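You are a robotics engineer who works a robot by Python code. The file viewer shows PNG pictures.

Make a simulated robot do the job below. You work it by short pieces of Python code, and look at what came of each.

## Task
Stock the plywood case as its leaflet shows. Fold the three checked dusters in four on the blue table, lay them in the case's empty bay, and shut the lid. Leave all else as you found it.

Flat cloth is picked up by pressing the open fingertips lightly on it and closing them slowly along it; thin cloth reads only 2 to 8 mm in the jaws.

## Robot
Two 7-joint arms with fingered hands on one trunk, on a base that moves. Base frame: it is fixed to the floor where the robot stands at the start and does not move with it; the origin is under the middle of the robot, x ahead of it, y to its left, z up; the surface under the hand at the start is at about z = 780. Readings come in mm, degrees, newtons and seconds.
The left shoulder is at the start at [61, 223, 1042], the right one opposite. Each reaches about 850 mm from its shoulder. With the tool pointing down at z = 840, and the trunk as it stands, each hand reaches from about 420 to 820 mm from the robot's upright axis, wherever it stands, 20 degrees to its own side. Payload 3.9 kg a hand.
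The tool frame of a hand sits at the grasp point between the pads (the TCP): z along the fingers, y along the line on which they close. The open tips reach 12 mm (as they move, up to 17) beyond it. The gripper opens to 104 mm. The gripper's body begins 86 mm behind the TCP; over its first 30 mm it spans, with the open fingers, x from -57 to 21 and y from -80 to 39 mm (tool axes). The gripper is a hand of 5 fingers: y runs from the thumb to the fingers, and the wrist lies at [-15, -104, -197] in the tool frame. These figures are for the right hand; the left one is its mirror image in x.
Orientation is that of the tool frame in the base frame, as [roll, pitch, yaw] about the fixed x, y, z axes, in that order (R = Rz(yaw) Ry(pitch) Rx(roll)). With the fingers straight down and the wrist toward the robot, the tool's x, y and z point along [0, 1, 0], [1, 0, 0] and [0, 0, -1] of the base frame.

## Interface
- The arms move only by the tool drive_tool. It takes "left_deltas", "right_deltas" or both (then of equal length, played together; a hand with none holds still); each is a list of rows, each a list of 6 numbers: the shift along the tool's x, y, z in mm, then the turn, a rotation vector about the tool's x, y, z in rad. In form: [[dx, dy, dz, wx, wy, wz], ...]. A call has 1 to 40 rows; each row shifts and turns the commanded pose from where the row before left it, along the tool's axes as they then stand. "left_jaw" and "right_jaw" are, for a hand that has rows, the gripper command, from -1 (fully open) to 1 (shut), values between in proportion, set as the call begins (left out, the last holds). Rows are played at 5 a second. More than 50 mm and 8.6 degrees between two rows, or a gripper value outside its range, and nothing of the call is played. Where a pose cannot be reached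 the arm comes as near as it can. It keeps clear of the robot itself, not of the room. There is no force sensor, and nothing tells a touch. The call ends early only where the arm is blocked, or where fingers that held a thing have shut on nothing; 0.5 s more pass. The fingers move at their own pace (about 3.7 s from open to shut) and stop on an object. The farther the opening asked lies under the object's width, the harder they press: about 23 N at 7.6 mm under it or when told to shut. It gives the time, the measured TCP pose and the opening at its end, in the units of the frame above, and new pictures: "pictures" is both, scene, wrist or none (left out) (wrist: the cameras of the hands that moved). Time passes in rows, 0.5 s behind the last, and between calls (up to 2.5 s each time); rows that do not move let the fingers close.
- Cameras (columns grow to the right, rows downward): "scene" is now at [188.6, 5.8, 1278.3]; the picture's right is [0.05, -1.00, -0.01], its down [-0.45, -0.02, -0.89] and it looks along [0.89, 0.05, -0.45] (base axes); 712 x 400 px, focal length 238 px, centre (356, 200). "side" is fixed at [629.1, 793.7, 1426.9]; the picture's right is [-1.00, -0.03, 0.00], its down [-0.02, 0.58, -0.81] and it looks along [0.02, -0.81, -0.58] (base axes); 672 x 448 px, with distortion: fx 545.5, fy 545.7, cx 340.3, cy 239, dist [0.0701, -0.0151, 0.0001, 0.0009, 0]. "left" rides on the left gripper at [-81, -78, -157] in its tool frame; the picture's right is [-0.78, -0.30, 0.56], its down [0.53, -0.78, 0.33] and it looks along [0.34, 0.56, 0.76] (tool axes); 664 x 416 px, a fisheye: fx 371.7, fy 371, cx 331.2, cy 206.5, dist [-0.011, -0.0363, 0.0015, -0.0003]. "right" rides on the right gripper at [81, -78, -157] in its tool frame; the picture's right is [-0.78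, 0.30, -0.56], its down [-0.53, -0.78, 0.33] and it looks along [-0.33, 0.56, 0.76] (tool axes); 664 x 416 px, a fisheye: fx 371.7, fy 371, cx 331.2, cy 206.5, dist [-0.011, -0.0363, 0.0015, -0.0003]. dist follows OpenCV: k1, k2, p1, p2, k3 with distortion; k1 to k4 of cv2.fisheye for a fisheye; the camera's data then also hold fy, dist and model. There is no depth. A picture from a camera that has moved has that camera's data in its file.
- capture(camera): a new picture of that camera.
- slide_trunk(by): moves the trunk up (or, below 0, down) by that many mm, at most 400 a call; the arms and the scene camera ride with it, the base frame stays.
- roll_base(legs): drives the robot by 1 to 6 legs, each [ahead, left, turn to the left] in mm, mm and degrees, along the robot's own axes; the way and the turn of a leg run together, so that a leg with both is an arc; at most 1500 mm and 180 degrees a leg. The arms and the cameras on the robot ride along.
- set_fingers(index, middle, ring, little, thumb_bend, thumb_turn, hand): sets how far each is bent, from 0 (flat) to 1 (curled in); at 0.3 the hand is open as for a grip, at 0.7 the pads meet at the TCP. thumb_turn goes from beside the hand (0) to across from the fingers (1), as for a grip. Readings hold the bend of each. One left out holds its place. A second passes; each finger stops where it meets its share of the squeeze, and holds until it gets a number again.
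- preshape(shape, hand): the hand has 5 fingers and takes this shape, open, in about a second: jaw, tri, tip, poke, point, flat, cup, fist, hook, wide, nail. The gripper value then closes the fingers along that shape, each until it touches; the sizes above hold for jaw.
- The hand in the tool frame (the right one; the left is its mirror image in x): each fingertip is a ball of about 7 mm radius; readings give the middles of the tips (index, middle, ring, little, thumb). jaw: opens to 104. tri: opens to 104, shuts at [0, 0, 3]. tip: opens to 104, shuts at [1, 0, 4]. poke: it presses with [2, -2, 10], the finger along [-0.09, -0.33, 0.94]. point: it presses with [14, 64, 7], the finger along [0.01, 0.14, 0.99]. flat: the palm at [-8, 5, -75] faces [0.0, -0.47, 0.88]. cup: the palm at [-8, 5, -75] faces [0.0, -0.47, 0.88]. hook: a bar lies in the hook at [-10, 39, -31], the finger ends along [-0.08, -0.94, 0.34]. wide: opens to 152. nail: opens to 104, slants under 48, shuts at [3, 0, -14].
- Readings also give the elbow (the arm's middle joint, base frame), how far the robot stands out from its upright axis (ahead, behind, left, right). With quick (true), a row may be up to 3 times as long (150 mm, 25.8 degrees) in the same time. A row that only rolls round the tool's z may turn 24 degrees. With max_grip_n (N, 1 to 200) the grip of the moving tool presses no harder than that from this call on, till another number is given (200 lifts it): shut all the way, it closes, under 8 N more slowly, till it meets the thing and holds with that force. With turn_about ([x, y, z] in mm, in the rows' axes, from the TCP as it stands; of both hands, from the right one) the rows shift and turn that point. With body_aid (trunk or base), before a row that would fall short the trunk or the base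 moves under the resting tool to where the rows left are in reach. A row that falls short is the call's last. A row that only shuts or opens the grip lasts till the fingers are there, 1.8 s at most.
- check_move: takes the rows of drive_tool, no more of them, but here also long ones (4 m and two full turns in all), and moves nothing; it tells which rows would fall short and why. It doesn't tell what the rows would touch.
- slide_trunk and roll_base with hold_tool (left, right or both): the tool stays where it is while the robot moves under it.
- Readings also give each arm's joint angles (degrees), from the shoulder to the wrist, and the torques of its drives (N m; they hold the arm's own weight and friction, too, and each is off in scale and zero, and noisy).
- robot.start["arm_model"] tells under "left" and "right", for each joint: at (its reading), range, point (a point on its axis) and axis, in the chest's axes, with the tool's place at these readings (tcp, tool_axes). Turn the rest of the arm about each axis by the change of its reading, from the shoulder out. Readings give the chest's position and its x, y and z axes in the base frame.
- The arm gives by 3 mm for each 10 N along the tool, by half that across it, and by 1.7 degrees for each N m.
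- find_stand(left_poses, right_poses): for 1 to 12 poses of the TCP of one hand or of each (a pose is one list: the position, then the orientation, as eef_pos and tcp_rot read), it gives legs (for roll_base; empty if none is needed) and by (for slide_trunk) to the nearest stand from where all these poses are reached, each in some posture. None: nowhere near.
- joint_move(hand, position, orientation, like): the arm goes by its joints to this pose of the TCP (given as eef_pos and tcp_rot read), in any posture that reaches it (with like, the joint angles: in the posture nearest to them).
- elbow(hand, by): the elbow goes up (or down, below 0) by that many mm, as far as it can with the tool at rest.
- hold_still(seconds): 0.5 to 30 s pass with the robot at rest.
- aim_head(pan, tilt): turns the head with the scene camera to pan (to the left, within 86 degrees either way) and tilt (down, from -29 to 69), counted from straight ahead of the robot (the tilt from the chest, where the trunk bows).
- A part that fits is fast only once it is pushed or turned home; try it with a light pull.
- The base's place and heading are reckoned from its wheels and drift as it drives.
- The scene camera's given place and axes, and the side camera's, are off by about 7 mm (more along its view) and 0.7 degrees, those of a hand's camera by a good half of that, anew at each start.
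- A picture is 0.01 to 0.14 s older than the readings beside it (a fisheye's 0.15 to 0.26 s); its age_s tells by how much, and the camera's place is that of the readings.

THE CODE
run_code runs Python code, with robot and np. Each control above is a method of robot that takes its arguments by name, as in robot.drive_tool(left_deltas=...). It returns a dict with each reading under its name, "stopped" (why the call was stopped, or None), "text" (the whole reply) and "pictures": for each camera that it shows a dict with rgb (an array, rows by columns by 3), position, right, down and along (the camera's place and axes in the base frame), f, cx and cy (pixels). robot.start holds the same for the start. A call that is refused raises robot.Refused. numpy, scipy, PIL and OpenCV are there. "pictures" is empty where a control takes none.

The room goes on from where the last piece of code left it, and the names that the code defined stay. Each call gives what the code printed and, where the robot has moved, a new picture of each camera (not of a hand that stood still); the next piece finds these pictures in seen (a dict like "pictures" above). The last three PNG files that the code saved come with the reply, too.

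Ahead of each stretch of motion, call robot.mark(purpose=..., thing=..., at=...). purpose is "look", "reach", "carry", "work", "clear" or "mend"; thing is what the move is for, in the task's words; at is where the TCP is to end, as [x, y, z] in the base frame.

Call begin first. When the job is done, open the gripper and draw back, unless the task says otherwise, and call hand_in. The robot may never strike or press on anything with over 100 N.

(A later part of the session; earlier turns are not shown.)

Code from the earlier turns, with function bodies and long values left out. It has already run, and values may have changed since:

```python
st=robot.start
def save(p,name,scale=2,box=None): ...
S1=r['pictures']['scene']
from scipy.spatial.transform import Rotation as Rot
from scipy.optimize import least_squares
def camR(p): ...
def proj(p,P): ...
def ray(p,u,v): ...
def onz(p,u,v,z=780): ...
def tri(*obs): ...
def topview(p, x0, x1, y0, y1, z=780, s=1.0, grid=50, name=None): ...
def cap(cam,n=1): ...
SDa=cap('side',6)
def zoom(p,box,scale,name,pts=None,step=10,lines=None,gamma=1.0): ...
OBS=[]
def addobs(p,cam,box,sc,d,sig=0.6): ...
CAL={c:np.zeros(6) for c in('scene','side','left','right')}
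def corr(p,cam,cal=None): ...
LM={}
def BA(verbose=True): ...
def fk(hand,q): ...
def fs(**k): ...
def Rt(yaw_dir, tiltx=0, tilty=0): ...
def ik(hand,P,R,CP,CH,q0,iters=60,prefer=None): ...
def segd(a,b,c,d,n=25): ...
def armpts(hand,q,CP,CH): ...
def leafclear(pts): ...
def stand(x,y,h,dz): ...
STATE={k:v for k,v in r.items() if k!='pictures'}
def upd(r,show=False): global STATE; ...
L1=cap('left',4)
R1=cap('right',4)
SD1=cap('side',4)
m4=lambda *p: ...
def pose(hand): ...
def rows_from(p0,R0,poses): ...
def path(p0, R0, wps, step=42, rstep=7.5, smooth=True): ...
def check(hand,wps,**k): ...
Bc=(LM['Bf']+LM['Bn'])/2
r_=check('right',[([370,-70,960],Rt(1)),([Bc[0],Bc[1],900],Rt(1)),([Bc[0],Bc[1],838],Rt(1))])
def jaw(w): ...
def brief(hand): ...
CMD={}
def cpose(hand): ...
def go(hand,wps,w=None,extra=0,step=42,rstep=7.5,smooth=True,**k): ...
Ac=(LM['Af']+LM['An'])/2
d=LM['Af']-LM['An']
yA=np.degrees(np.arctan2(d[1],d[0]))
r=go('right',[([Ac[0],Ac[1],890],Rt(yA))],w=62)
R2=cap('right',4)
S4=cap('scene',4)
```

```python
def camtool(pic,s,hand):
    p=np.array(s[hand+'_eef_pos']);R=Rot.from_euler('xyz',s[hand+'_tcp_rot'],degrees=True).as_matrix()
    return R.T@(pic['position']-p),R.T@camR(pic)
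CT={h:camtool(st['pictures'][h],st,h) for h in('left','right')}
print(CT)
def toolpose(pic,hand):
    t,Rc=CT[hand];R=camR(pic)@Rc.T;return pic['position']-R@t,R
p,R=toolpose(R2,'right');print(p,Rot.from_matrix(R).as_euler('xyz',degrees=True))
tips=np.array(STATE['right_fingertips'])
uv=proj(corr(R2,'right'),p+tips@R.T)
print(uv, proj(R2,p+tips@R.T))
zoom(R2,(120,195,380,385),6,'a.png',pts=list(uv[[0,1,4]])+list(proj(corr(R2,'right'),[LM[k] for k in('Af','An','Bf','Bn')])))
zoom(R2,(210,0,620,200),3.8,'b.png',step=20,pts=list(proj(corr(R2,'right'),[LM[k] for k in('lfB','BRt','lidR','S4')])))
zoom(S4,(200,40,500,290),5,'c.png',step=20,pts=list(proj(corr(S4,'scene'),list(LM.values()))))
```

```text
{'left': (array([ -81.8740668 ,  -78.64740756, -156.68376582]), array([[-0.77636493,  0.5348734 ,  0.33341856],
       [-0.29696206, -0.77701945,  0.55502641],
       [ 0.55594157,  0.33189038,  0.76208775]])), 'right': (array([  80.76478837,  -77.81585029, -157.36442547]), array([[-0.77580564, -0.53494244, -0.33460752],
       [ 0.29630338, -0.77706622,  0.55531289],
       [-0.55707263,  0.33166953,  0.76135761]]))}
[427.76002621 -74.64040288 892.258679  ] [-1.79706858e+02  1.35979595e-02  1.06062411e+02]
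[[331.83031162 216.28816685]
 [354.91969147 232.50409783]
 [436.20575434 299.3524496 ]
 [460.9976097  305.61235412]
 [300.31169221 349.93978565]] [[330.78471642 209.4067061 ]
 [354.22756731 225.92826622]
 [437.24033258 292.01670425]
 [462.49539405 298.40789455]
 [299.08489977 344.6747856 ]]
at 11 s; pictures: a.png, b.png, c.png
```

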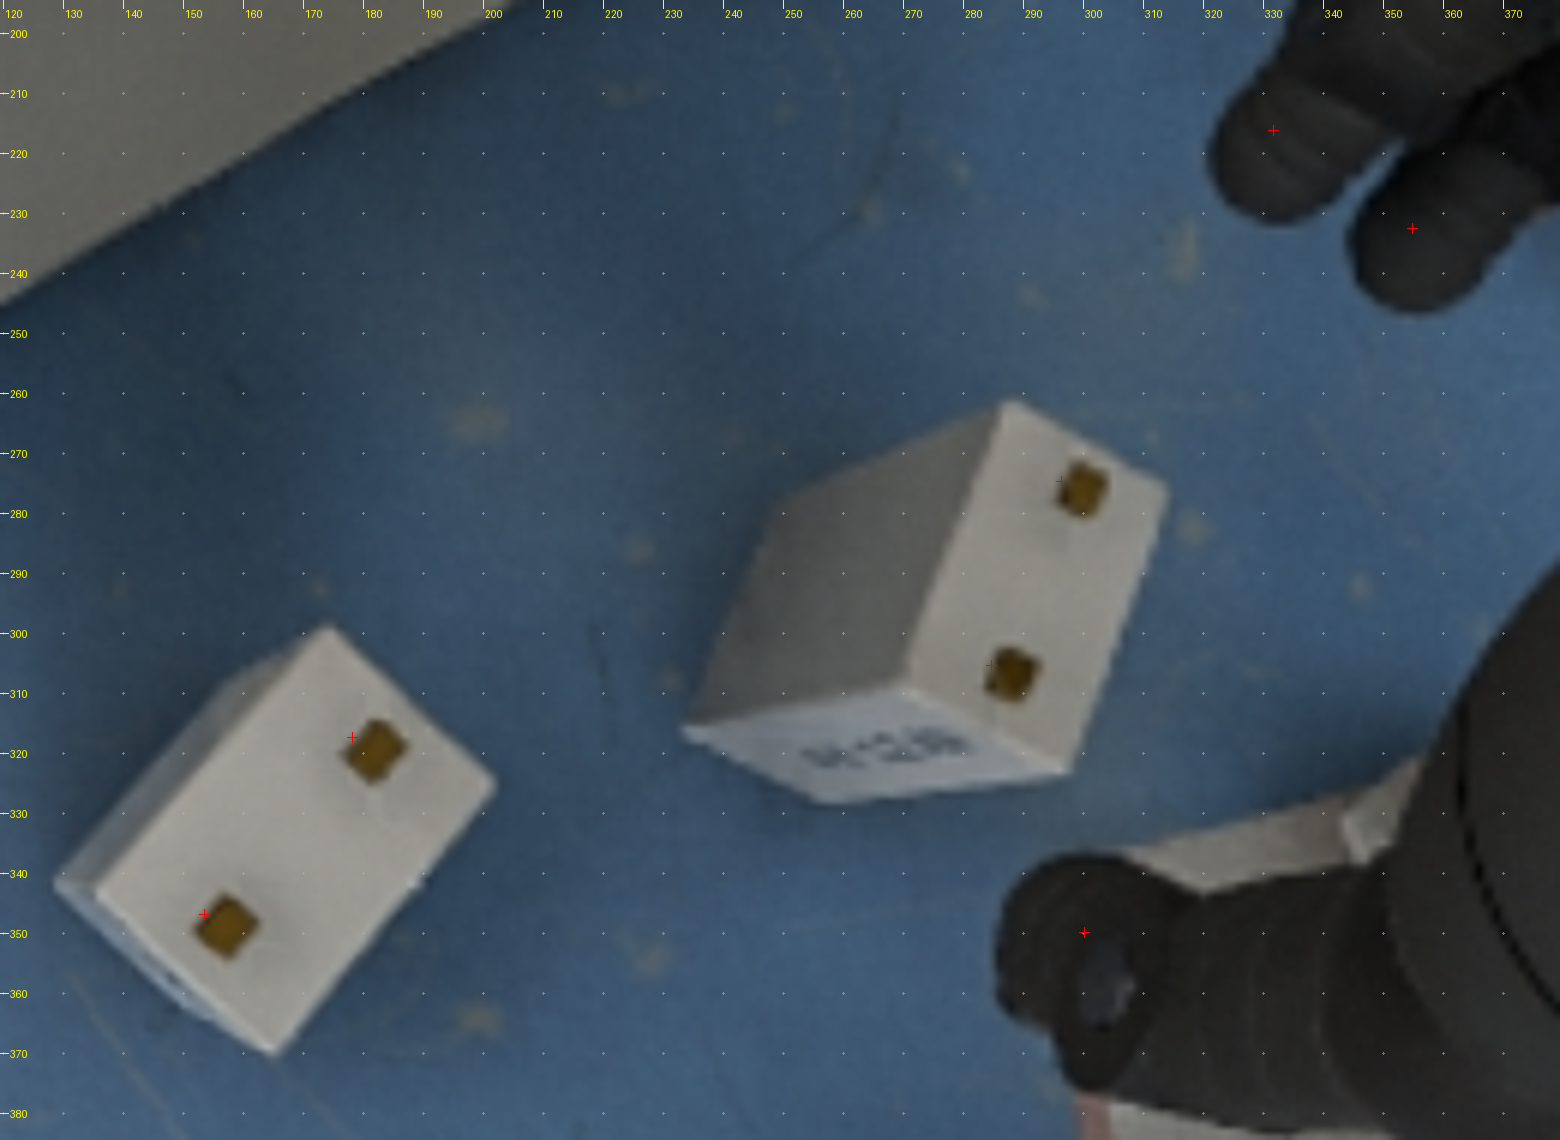

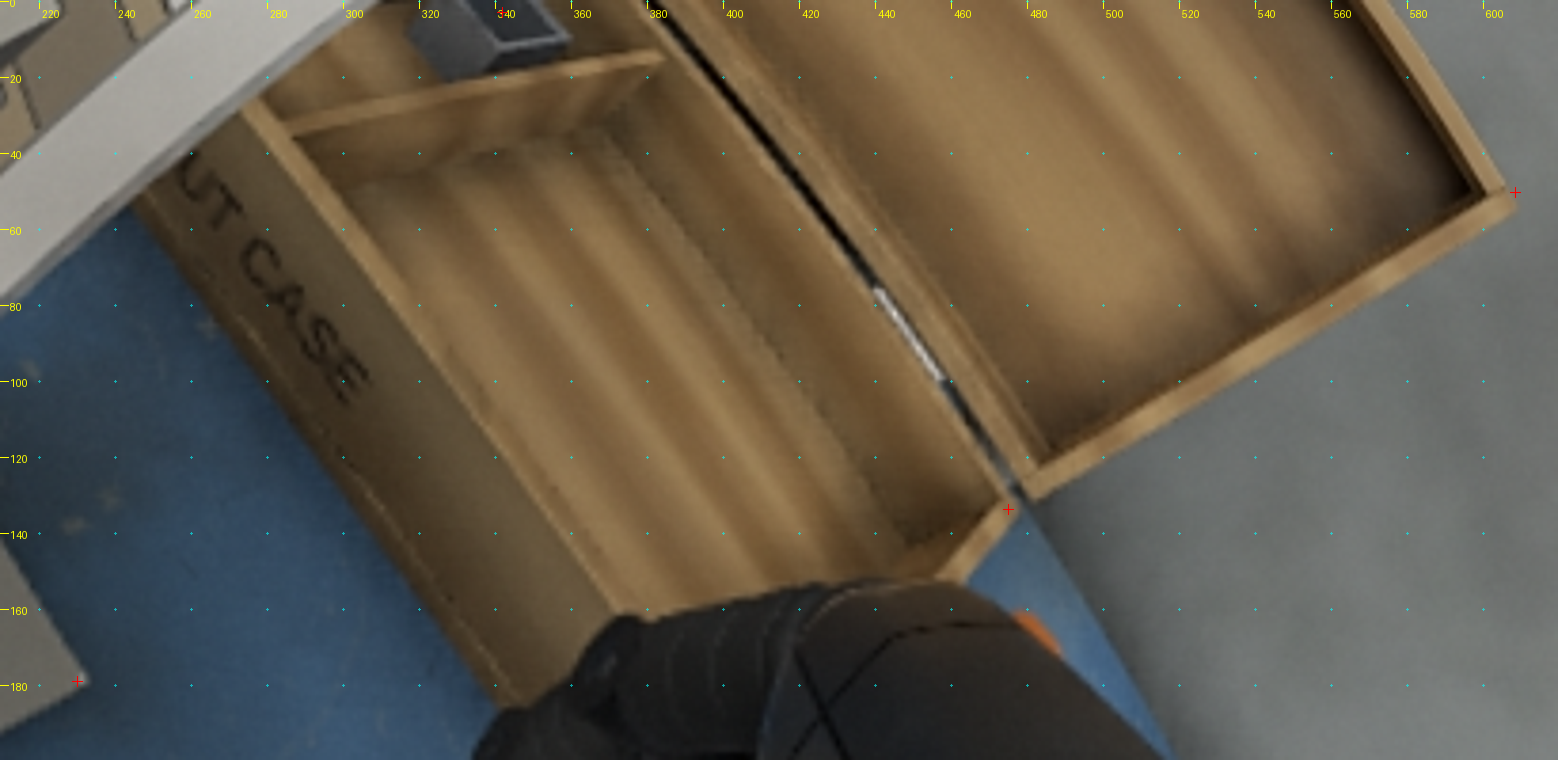

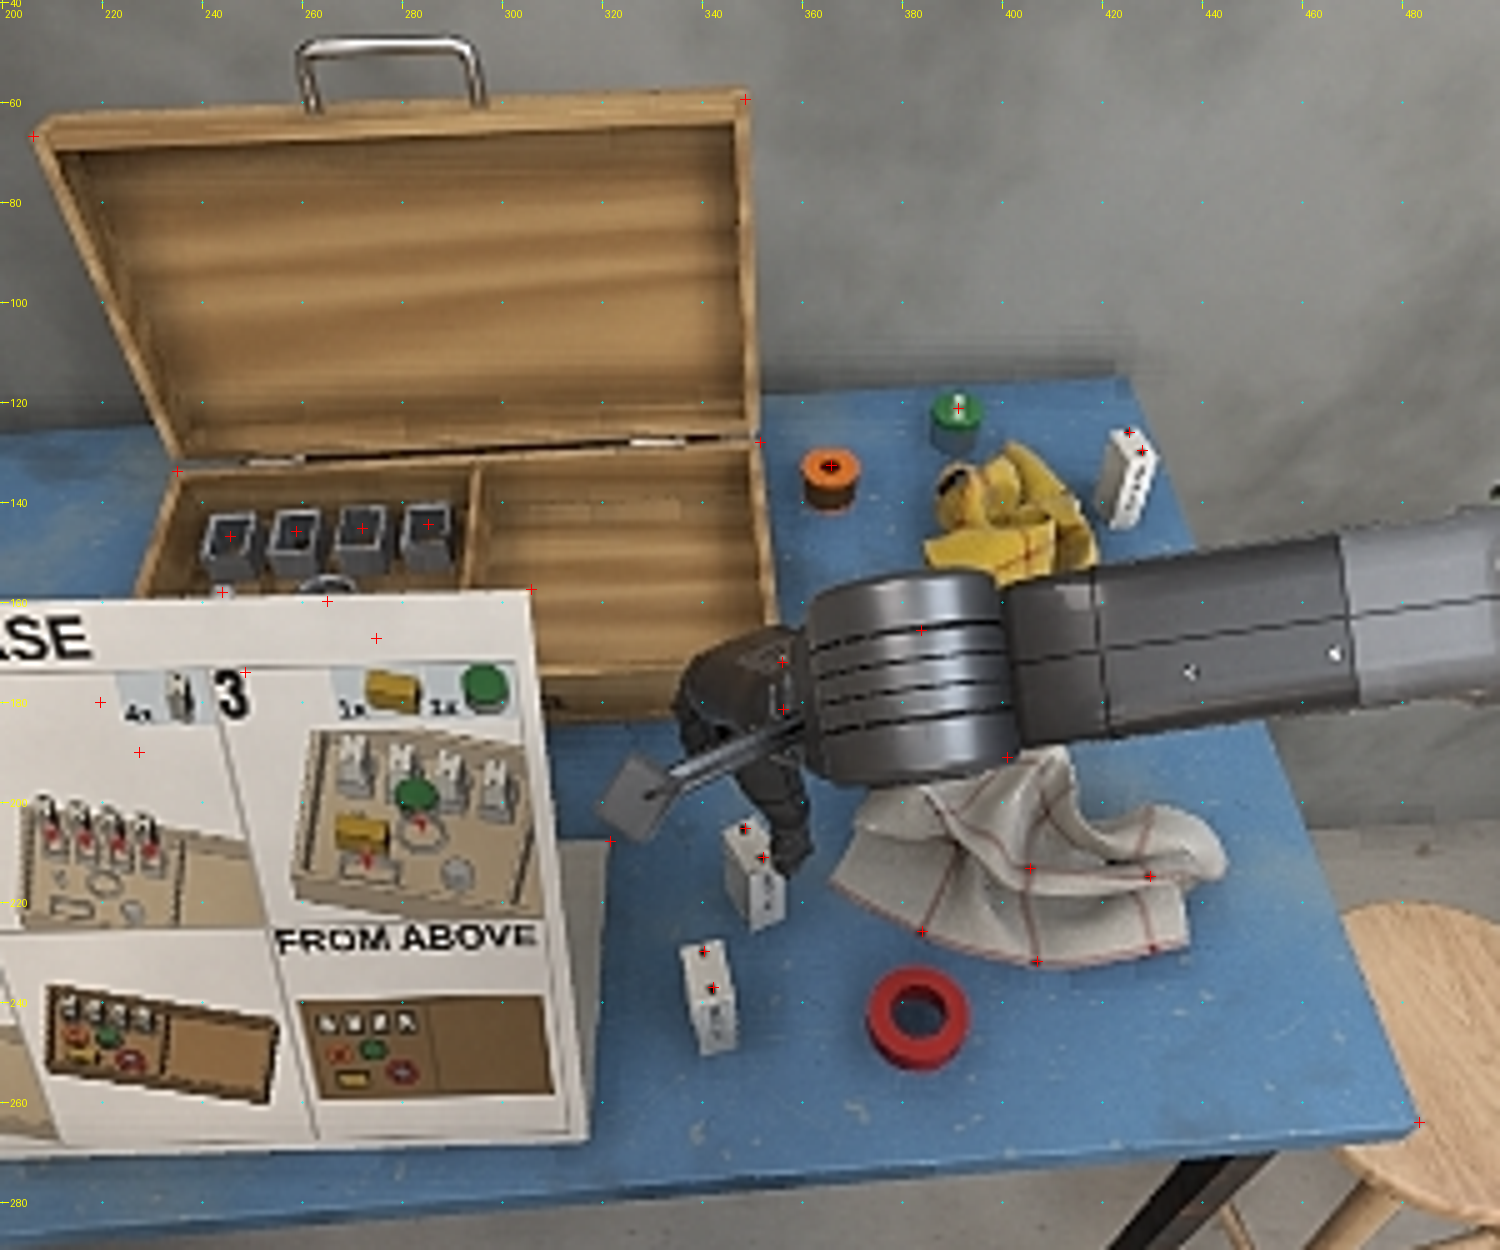

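```python
addobs(R2,'right',(120,195),6,dict(Af=(1082,490),An=(1013,674),Bf=(375,751),Bn=(227,927)),0.4)
addobs(R2,'right',(210,0),3.8,dict(lfB=(88,682),BRt=(1016,514)),0.8)
addobs(S4,'scene',(200,40),5,dict(S1=(230,536),S2=(296,531),S3=(362,528),S4=(428,524),spool=(830,466),tin=(957,409),Bf=(704,951),Bn=(711,988),w3=(1037,961),w2=(922,931),w5=(1150,876),w4=(1031,869),lfR=(529,591)),0.7)
FIX=[]
def addfix(p,cam,P,box,sc,xy,sig): FIX.append((p,cam,np.array(P),xy[0]/sc+box[0]-0.5,xy[1]/sc+box[1]-0.5,sig))
addfix(R2,'right',p+R@tips[0],(120,195),6,(1278,157),2.0);addfix(R2,'right',p+R@tips[1],(120,195),6,(1416,244),2.0)
def BA(verbose=True):
    names=sorted({o[2] for o in OBS}); names=[n for n in names if sum(o[2]==n for o in OBS)>=2]
    obs=[o for o in OBS if o[2] in names]
    X0=[tri(*[(corr(o[0],o[1]),o[3],o[4]) for o in obs if o[2]==n])[0] for n in names]
    cams=list(CAL); idx={n:i for i,n in enumerate(names)}
    groups={}
    for o in obs: groups.setdefault(id(o[0]),[]).append(o)
    sg={'scene':(5,0.008),'side':(5,0.008),'left':(2.5,0.0045),'right':(2.5,0.0045)}
    def res(x):
        cal={c:x[6*i:6*i+6] for i,c in enumerate(cams)}; X=x[24:].reshape(-1,3); out=[]
        for g in groups.values():
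            q=corr(g[0][0],g[0][1],cal)
            out.append(((proj(q,X[[idx[o[2]] for o in g]])-np.array([[o[3],o[4]] for o in g]))/np.array([[o[5]] for o in g])).ravel())
        for f in FIX: out.append((proj(corr(f[0],f[1],cal),f[2])[0]-[f[3],f[4]])/f[5])
        for c in cams: out.append(cal[c][:3]/sg[c][0]); out.append(cal[c][3:]/sg[c][1])
        return np.concatenate(out)
    x0=np.concatenate([CAL[c] for c in cams]+X0)
    s=least_squares(res,x0,loss='soft_l1',f_scale=2.0,x_scale='jac')
    for i,c in enumerate(cams): CAL[c]=s.x[6*i:6*i+6]
    cov=np.linalg.inv(s.jac.T@s.jac); sd_=np.sqrt(np.diag(cov))
    for n in names: LM[n]=s.x[24:].reshape(-1,3)[idx[n]]
    r=res(s.x); k=0
    for c in cams: print(c,CAL[c][:3].round(1),np.degrees(CAL[c][3:]).round(2))
    if verbose:
        for n in names: print(n,LM[n].round(1),sd_[24:].reshape(-1,3)[idx[n]].round(1))
    for g in groups.values():
        for o in g:
            e=r[k:k+2]*o[5];k+=2
            if np.hypot(*e)>1.5: print('big',o[1],o[2],e.round(1))
    print('rms',np.sqrt(np.mean(r[:k]**2)),'fix',[(r[k+2*i:k+2*i+2]*f[5]).round(1).tolist() for i,f in enumerate(FIX)])
BA()
def px(box,sc,x,y): return (x/sc+box[0]-0.5,y/sc+box[1]-0.5)
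c=corr(R2,'right')
zt=(LM['Af'][2]+LM['An'][2])/2-1
for nm,cs in (('A',[(1008,398),(1171,488),(1072,773),(903,686)]),('B',[(327,622),(498,786),(274,1056),(94,893)])):
    P=np.array([onz(c,*px((120,195),6,*q),zt) for q in cs]); print(nm,P.round(1),P.mean(0).round(1),[np.linalg.norm(P[i]-P[i-1]).round(1) for i in range(4)],np.degrees(np.arctan2(*(P[0]+P[1]-P[2]-P[3])[1::-1])))
    if nm=='A':
        for top,b in((P[3],(682,733)),(P[2],(826,803))):
            zs=np.arange(770,800,0.25); e=[np.linalg.norm(proj(c,[top[0],top[1],z])[0]-px((120,195),6,*b)) for z in zs]; print('bottom z',zs[np.argmin(e)],min(e))
```

```text
scene [0.8 0.3 3. ] [ 0.21 -0.21  0.52]
side [-1.5  4.1  1.5] [ 0.03  0.4  -0.31]
left [-4.1 -2.7  8.5] [-0.71  0.07  0.12]
right [-1.9 -5.6 -1.8] [ 0.11  0.11 -0.27]
Af [441.  -71.  850.1] [1.  0.7 1.6]
An [419.8 -77.1 850.8] [1.1 0.7 1.9]
BLt [846.2 272.5 834.8] [1.9 1.3 1.8]
BRt [ 789.4 -151.5  832.5] [1.8 1.2 1.7]
Bf [369.2 -35.  849.7] [0.9 0.6 2.4]
Bn [347.1 -35.6 850.7] [0.8 0.6 2.4]
Cf [ 721.9 -413.9  848. ] [2.  2.  2.3]
Cn [ 700.7 -415.3  847.8] [2.  2.  2.3]
FLb [628.5 302.4 783.6] [1.5 1.2 1.8]
FLt [628.3 303.  836.3] [1.4 1.1 1.7]
FRb [ 569.9 -120.8  788.1] [1.8 1.1 2.8]
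FRt [ 569.6 -120.5  835.9] [1.3 1.  1.9]
S1 [788.9 238.7 817. ] [1.8 1.2 1.7]
S2 [782.3 192.2 817.7] [1.7 1.1 1.7]
S3 [775.8 145.7 817.7] [1.7 1.1 1.7]
S4 [769.1  99.  817.9] [1.7 1.1 1.7]
fh [664.3 227.8 805.6] [1.5 1.1 1.7]
fuse [ 594.  -222.2  816.1] [1.5 1.4 2.2]
lfB [492.3   7.3 784.6] [1.2 0.8 1.8]
lfL [ 529.   428.2 1046.9] [1.5 1.6 1.4]
lfR [ 452.7   14.3 1046.3] [0.9 0.7 1.3]
lidL [ 881.8  267.7 1056.1] [2.  1.4 1.3]
lidR [ 823.5 -152.9 1059.9] [2.1 1.5 1.6]
peg [662.8 137.4 819.5] [1.5 1.  1.8]
pin [721.2 237.2 826.9] [1.6 1.1 1.7]
ring [721.4 174.9 803.7] [1.6 1.1 1.8]
spool [ 779.2 -203.7  808.9] [1.9 1.4 2. ]
tFR [ 219.3 -397.6  782.6] [1.1 3.5 4. ]
tin [ 819.4 -317.5  813.1] [2.2 2.1 2.5]
w1 [ 491.9 -251.7  797.4] [1.3 1.3 2.2]
w2 [ 389.3 -166.5  783.2] [1.1 1.3 3.5]
w3 [ 353.9 -226.1  786.7] [1.4 1.7 4. ]
w4 [ 405.4 -236.3  804.6] [1.5 1.7 3.7]
w5 [ 379.8 -299.4  815.3] [1.4 2.  3.6]
big side lidR [-0.3 -1.7]
big scene FRb [-1.1  1.3]
big side lfR [-1.7 -0.2]
rms 0.5639663125597176 fix [[0.8, -0.9], [0.9, 0.8]]
A [[442.7 -58.7 849.4]
 [449.4 -79.1 849.4]
 [416.9 -89.3 849.4]
 [411.  -69.4 849.4]] [430.  -74.1 849.4] [np.float64(33.4), np.float64(21.4), np.float64(34.0), np.float64(20.7)] 18.0977544191368
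bottom z 782.5 0.3153703177898221
bottom z 784.25 0.2399990926044181
B [[374.7 -24.1 849.4]
 [375.  -45.6 849.4]
 [341.2 -46.4 849.4]
 [340.7 -25.3 849.4]] [357.9 -35.3 849.4] [np.float64(34.0), np.float64(21.6), np.float64(33.8), np.float64(21.2)] 1.6970840104725666
at 11 s; pictures: none, as the robot has not moved
```

```python
Rg=Rt(17.4); Pg=np.array([430.2,-74.1,840.])-Rg@np.array([0.4,-0.6,0])
go('right',[([Pg[0],Pg[1],868],Rg,20),(Pg,Rg,14)],w=52,smooth=False)
R3=cap('right',3)
p,R=toolpose(R3,'right');print(p,Pg,STATE['right_fingertips'])
def boxpts(c,R,size):
    s=np.array(size)/2; V=np.array([[i,j,k] for i in(-1,1) for j in(-1,1) for k in(-1,1)])*s
    return np.array(c)+V@R.T
EDG=[(0,1),(2,3),(4,5),(6,7),(0,2),(1,3),(4,6),(5,7),(0,4),(1,5),(2,6),(3,7)]
def boxlines(cam,c,R,size):
    V=boxpts(c,R,size); return [proj(cam,np.linspace(V[a],V[b],6)) for a,b in EDG]
Rz=lambda a:Rot.from_euler('z',a,degrees=True).as_matrix()
zoom(R3,(240,190,400,370),6,'a.png',lines=boxlines(corr(R3,'right'),[430.2,-74.1,816.2],Rz(17.4),[34,21.3,66.5]),pts=proj(corr(R3,'right'),p+np.array(STATE['right_fingertips'])@R.T),gamma=0.7)
```

```text
right t 12.4 [429.9, -74.3, 841.8] [-179.7, 0.0, 107.1] w 51.2 q [67.0, 37.2, -97.2, 112.6, -152.3, 64.1, -105.6] elb [262.0, -405.0, 1111.0] chest [-24.9, 0.4, 1223.2]
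  rows 4 err [-1.   0.   1.8] [0.3 0.  0.3]
[429.71337115 -74.38691348 841.53881212] [430.89216051 -74.30227166 840.        ] [[8.3, 33.1, 4.3], [-8.0, 33.1, 3.8], [-25.4, -8.3, -54.5], [-36.7, -7.8, -61.7], [0.1, -33.9, 2.7]]
at 12 s; pictures: scene, right, side, a.png
```

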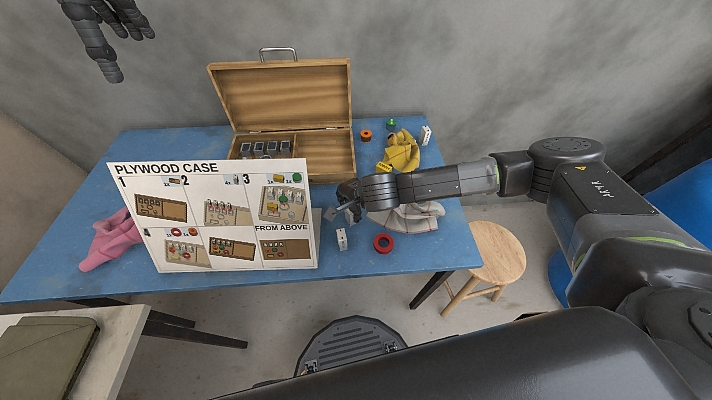

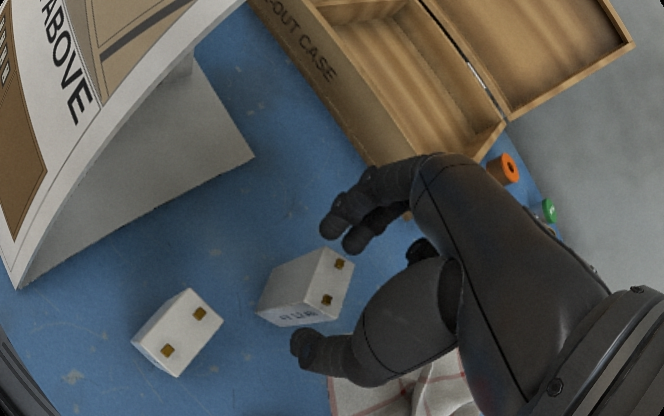

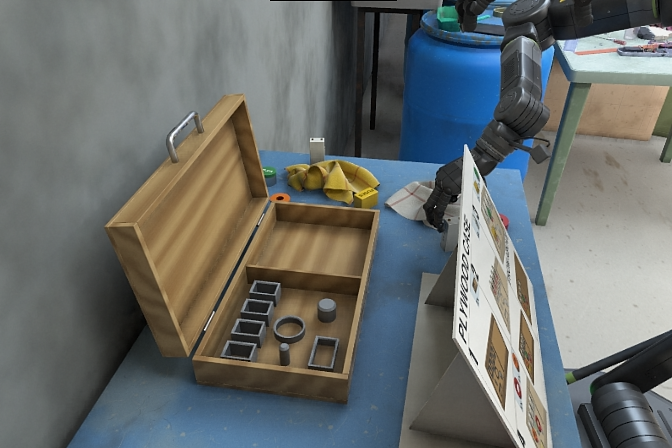

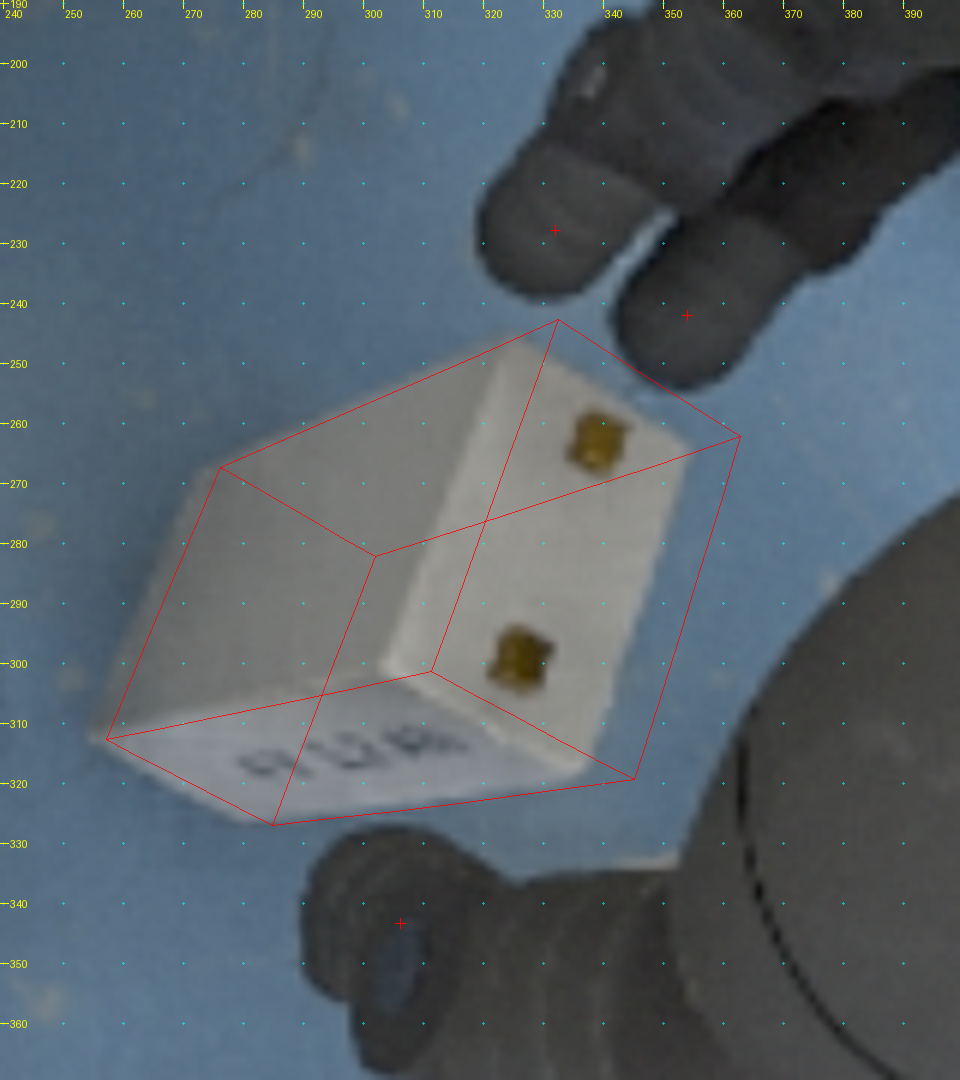

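```python
rr=robot.capture(camera='right');print(rr['text'],rr['taken'],rr['pictures']['right']['age_s'])
R3b=cap('right',3)
p,R=toolpose(R3b,'right');print(p,Rot.from_matrix(R).as_euler('xyz',degrees=True))
zoom(R3b,(120,190,400,390),5.5,'a.png',pts=list(proj(corr(R3b,'right'),[LM[k] for k in('Af','An','Bf','Bn')])),gamma=0.8)
zoom(R3b,(210,0,660,230),3.5,'b.png',step=20,pts=list(proj(corr(R3b,'right'),[LM[k] for k in('lfB','BRt','lidR','spool','tin')])))
```

```text
taken  0.226
[429.71337115 -74.38691348 841.53881212] [-1.79621615e+02  9.71952914e-03  1.07075331e+02]
at 12 s; pictures: a.png, b.png
```

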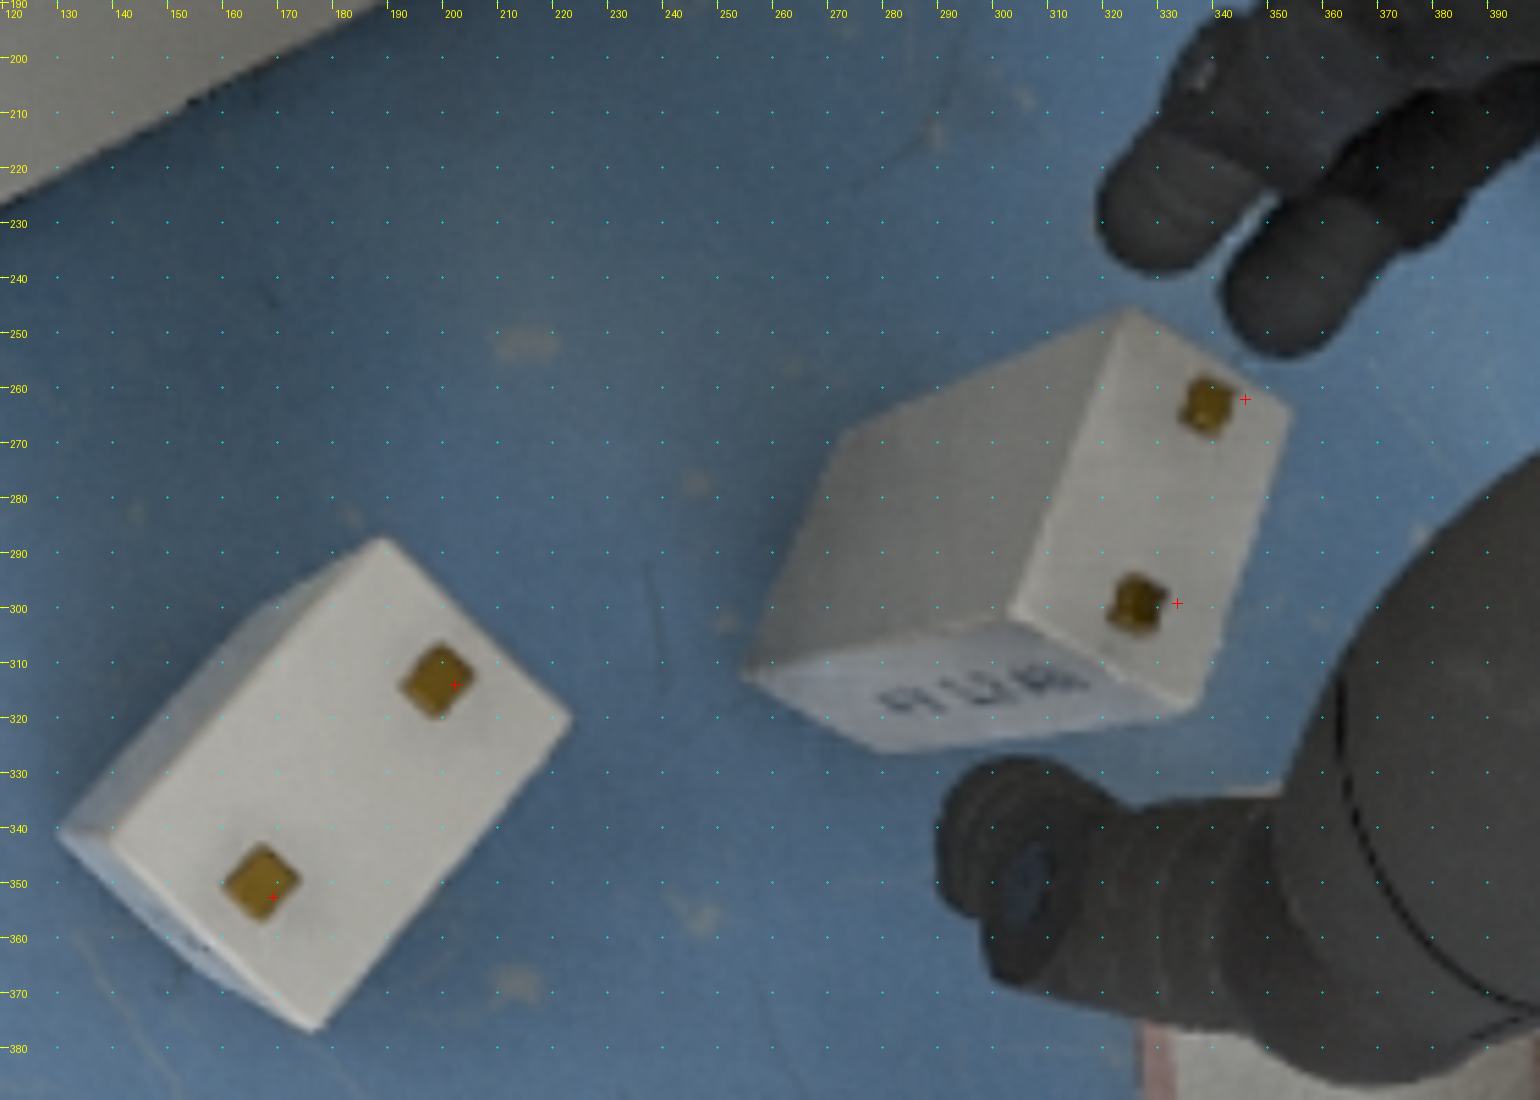

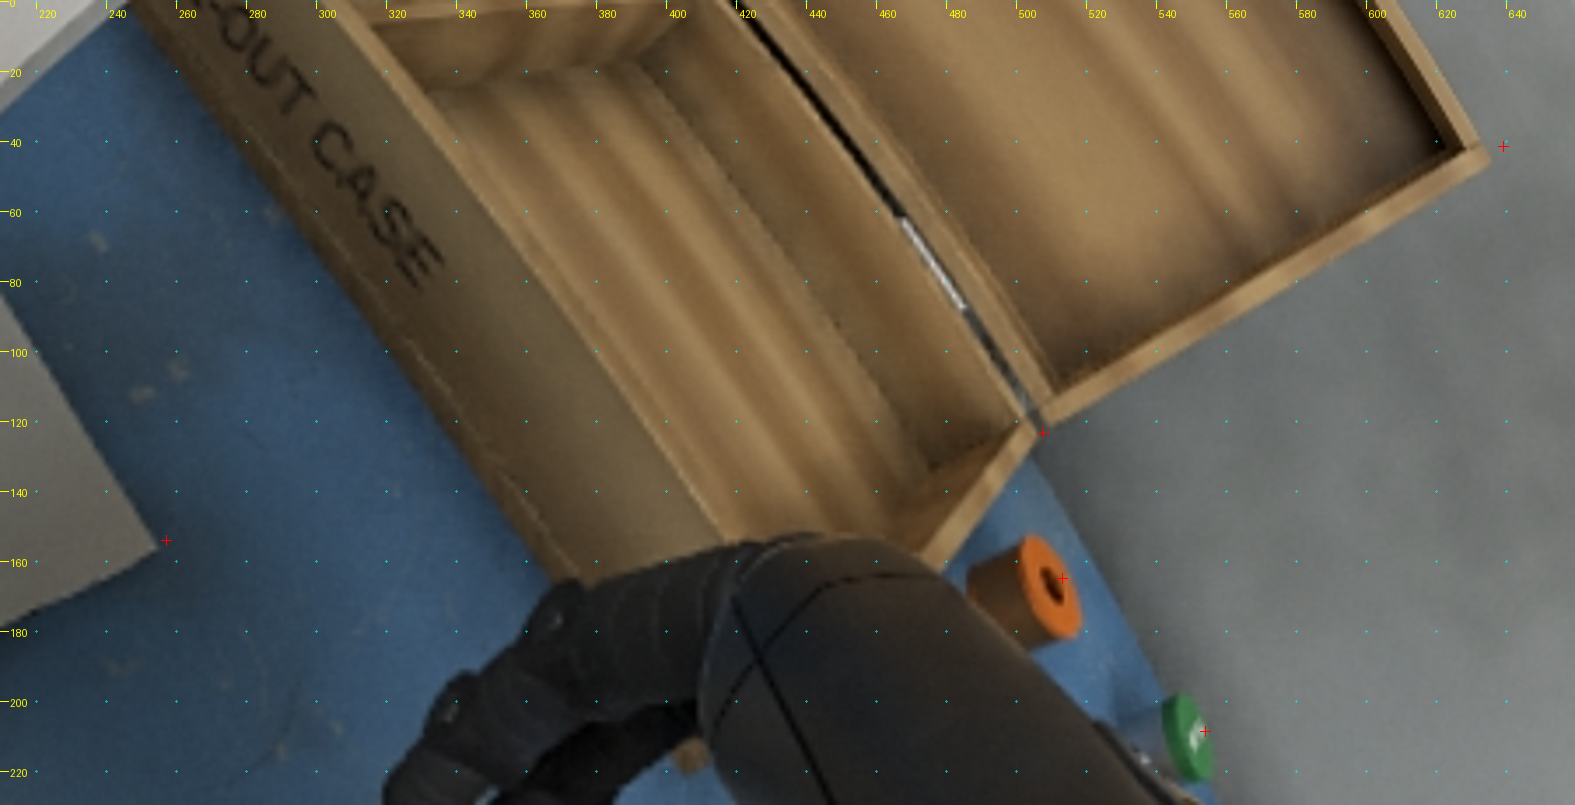

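```python
addobs(R3b,'right',(120,190),5.5,dict(Af=(1208,405),An=(1137,603),Bf=(438,680),Bn=(262,883)),0.4)
addobs(R3b,'right',(210,0),3.5,dict(lfB=(159,547),BRt=(1037,436),spool=(1053,584),tin=(1190,738)),0.7)
OBS[:]=[o for o in OBS if o[2] not in('lidR','lidL')]
tips=np.array(STATE['right_fingertips'])
addfix(R3b,'right',p+R@tips[0],(120,190),5.5,(1160,213),2.0);addfix(R3b,'right',p+R@tips[1],(120,190),5.5,(1286,294),2.0)
BA()
zt=(LM['Af'][2]+LM['An'][2])/2-0.7
for pic,box,sc,cs,bs in((R3b,(120,190),5.5,[(1129,306),(1296,411),(1194,709),(1010,611)],[(743,676),(880,753)]),(R2,(120,195),6,[(1008,398),(1171,488),(1072,773),(903,686)],[(682,733),(826,803)])):
    c=corr(pic,'right')
    P=np.array([onz(c,*px(box,sc,*q),zt) for q in cs]); print(P.mean(0).round(1),[np.linalg.norm(P[i]-P[i-1]).round(1) for i in range(4)],np.degrees(np.arctan2(*(P[0]+P[1]-P[2]-P[3])[1::-1])))
    for top,b in((P[3],bs[0]),(P[2],bs[1])):
        zs=np.arange(760,800,0.25); e=[np.linalg.norm(proj(c,[top[0],top[1],z])[0]-px(box,sc,*b)) for z in zs]; print('bottom z',zs[np.argmin(e)],min(e))
    print('in tool',R.T@(P.mean(0)-p))
```

```text
scene [1.5 2.9 4.4] [ 0.35 -0.29  0.54]
side [-0.2  3.7 -1.7] [-0.24  0.04 -0.15]
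left [-4.8 -2.  10.2] [-0.59 -0.05  0.03]
right [-1.  -5.1 -1.1] [ 0.35  0.1  -0.23]
Af [444.3 -71.8 842.3] [0.9 0.6 1.4]
An [423.  -78.2 842.1] [1.  0.7 1.7]
BLt [851.3 275.5 832.2] [1.8 1.2 1.7]
BRt [ 795.9 -152.3  828.1] [1.6 1.  1.4]
Bf [371.2 -35.4 842.7] [0.9 0.6 2.2]
Bn [348.9 -36.  843.7] [0.7 0.6 2.3]
Cf [ 729.1 -418.3  840.8] [1.9 1.9 2.1]
Cn [ 707.7 -419.8  840.5] [1.8 1.9 2.1]
FLb [632.4 305.5 780.2] [1.4 1.1 1.7]
FLt [631.8 305.9 833.3] [1.4 1.1 1.6]
FRb [ 574.9 -122.   781. ] [1.6 1.  2.7]
FRt [ 574.4 -121.7  829.4] [1.2 0.9 1.8]
S1 [793.9 241.4 813.9] [1.6 1.1 1.6]
S2 [787.5 194.6 814.4] [1.6 1.  1.6]
S3 [781.2 147.8 814.1] [1.6 1.  1.6]
S4 [774.6 100.7 814. ] [1.6 1.  1.6]
fh [668.6 230.5 802.1] [1.4 1.  1.6]
fuse [ 599.4 -224.4  808.6] [1.4 1.4 2.1]
lfB [496.1   7.7 778.1] [1.1 0.6 1.6]
lfL [ 530.5  429.8 1044.3] [1.5 1.6 1.3]
lfR [ 455.1   14.4 1042.1] [0.8 0.6 1.2]
peg [667.4 139.4 815.5] [1.4 0.9 1.7]
pin [725.7 239.9 823.9] [1.5 1.  1.6]
ring [726.2 177.2 800.1] [1.5 1.  1.6]
spool [ 786.7 -205.8  802.5] [1.6 1.1 1.5]
tFR [ 220.7 -407.1  768.7] [1.1 3.5 3.9]
tin [ 828.4 -321.8  804. ] [2.  1.6 1.9]
w1 [ 496.4 -254.9  789.3] [1.2 1.2 2.1]
w2 [ 391.7 -168.3  776.4] [1.1 1.2 3.4]
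w3 [ 356.3 -228.5  778.7] [1.3 1.7 4. ]
w4 [ 408.3 -238.8  796.9] [1.5 1.7 3.7]
w5 [ 382.5 -302.6  807.6] [1.4 2.  3.6]
big side lfR [-1.5 -0.3]
big right Af [-3.7  0.3]
big right An [-4.  -0.1]
big right Bf [-1.6 -0.7]
big right Bn [-1.1 -1.3]
big right lfB [-1.7  1.4]
big right BRt [-2.6  0.3]
rms 0.9666855972726138 fix [[-0.7, -0.1], [-0.5, 1.6], [0.1, 0.4], [-0.6, -0.1]]
[432.3 -74.1 841.5] [np.float64(33.7), np.float64(21.7), np.float64(33.7), np.float64(21.5)] 16.361029705710088
bottom z 778.25 0.7743176297603396
bottom z 774.5 0.2003736771278386
in tool [-0.53142692  2.58143567  0.04905611]
[435.1 -76.8 841.5] [np.float64(34.8), np.float64(22.2), np.float64(35.4), np.float64(21.5)] 18.114199665627115
bottom z 772.0 0.022485321678566754
bottom z 774.0 0.10280529797424232
in tool [-3.9128517   4.41898454  0.03749428]
at 12 s; pictures: none, as the robot has not moved
```

```python
upd(robot.hold_still(seconds=0.5));brief('right')
R4=cap('right',3)
p,R=toolpose(R4,'right');print(p,Rot.from_matrix(R).as_euler('xyz',degrees=True),STATE['right_fingertips'])
zoom(R4,(120,190,400,390),5.5,'a.png',pts=[px((120,190),5.5,*q) for q in[(1208,405),(1137,603),(438,680),(262,883)]],gamma=0.8)
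zoom(R4,(210,0,660,230),3.5,'b.png',step=20)
```

```text
right t 12.9 [429.7, -74.6, 841.8] [-179.7, 0.0, 107.1] w 51.2 q [67.0, 37.2, -97.2, 112.7, -152.3, 64.1, -105.6] elb [262.0, -406.0, 1111.0] chest [-25.0, 0.4, 1223.2]
[429.52916193 -74.74634001 841.56912799] [-1.79634295e+02  1.91653124e-02  1.07048899e+02] [[8.3, 33.1, 4.3], [-8.0, 33.1, 3.8], [-25.4, -8.3, -54.5], [-36.7, -7.8, -61.7], [0.1, -33.9, 2.7]]
at 13 s; pictures: scene, side, a.png, b.png
```

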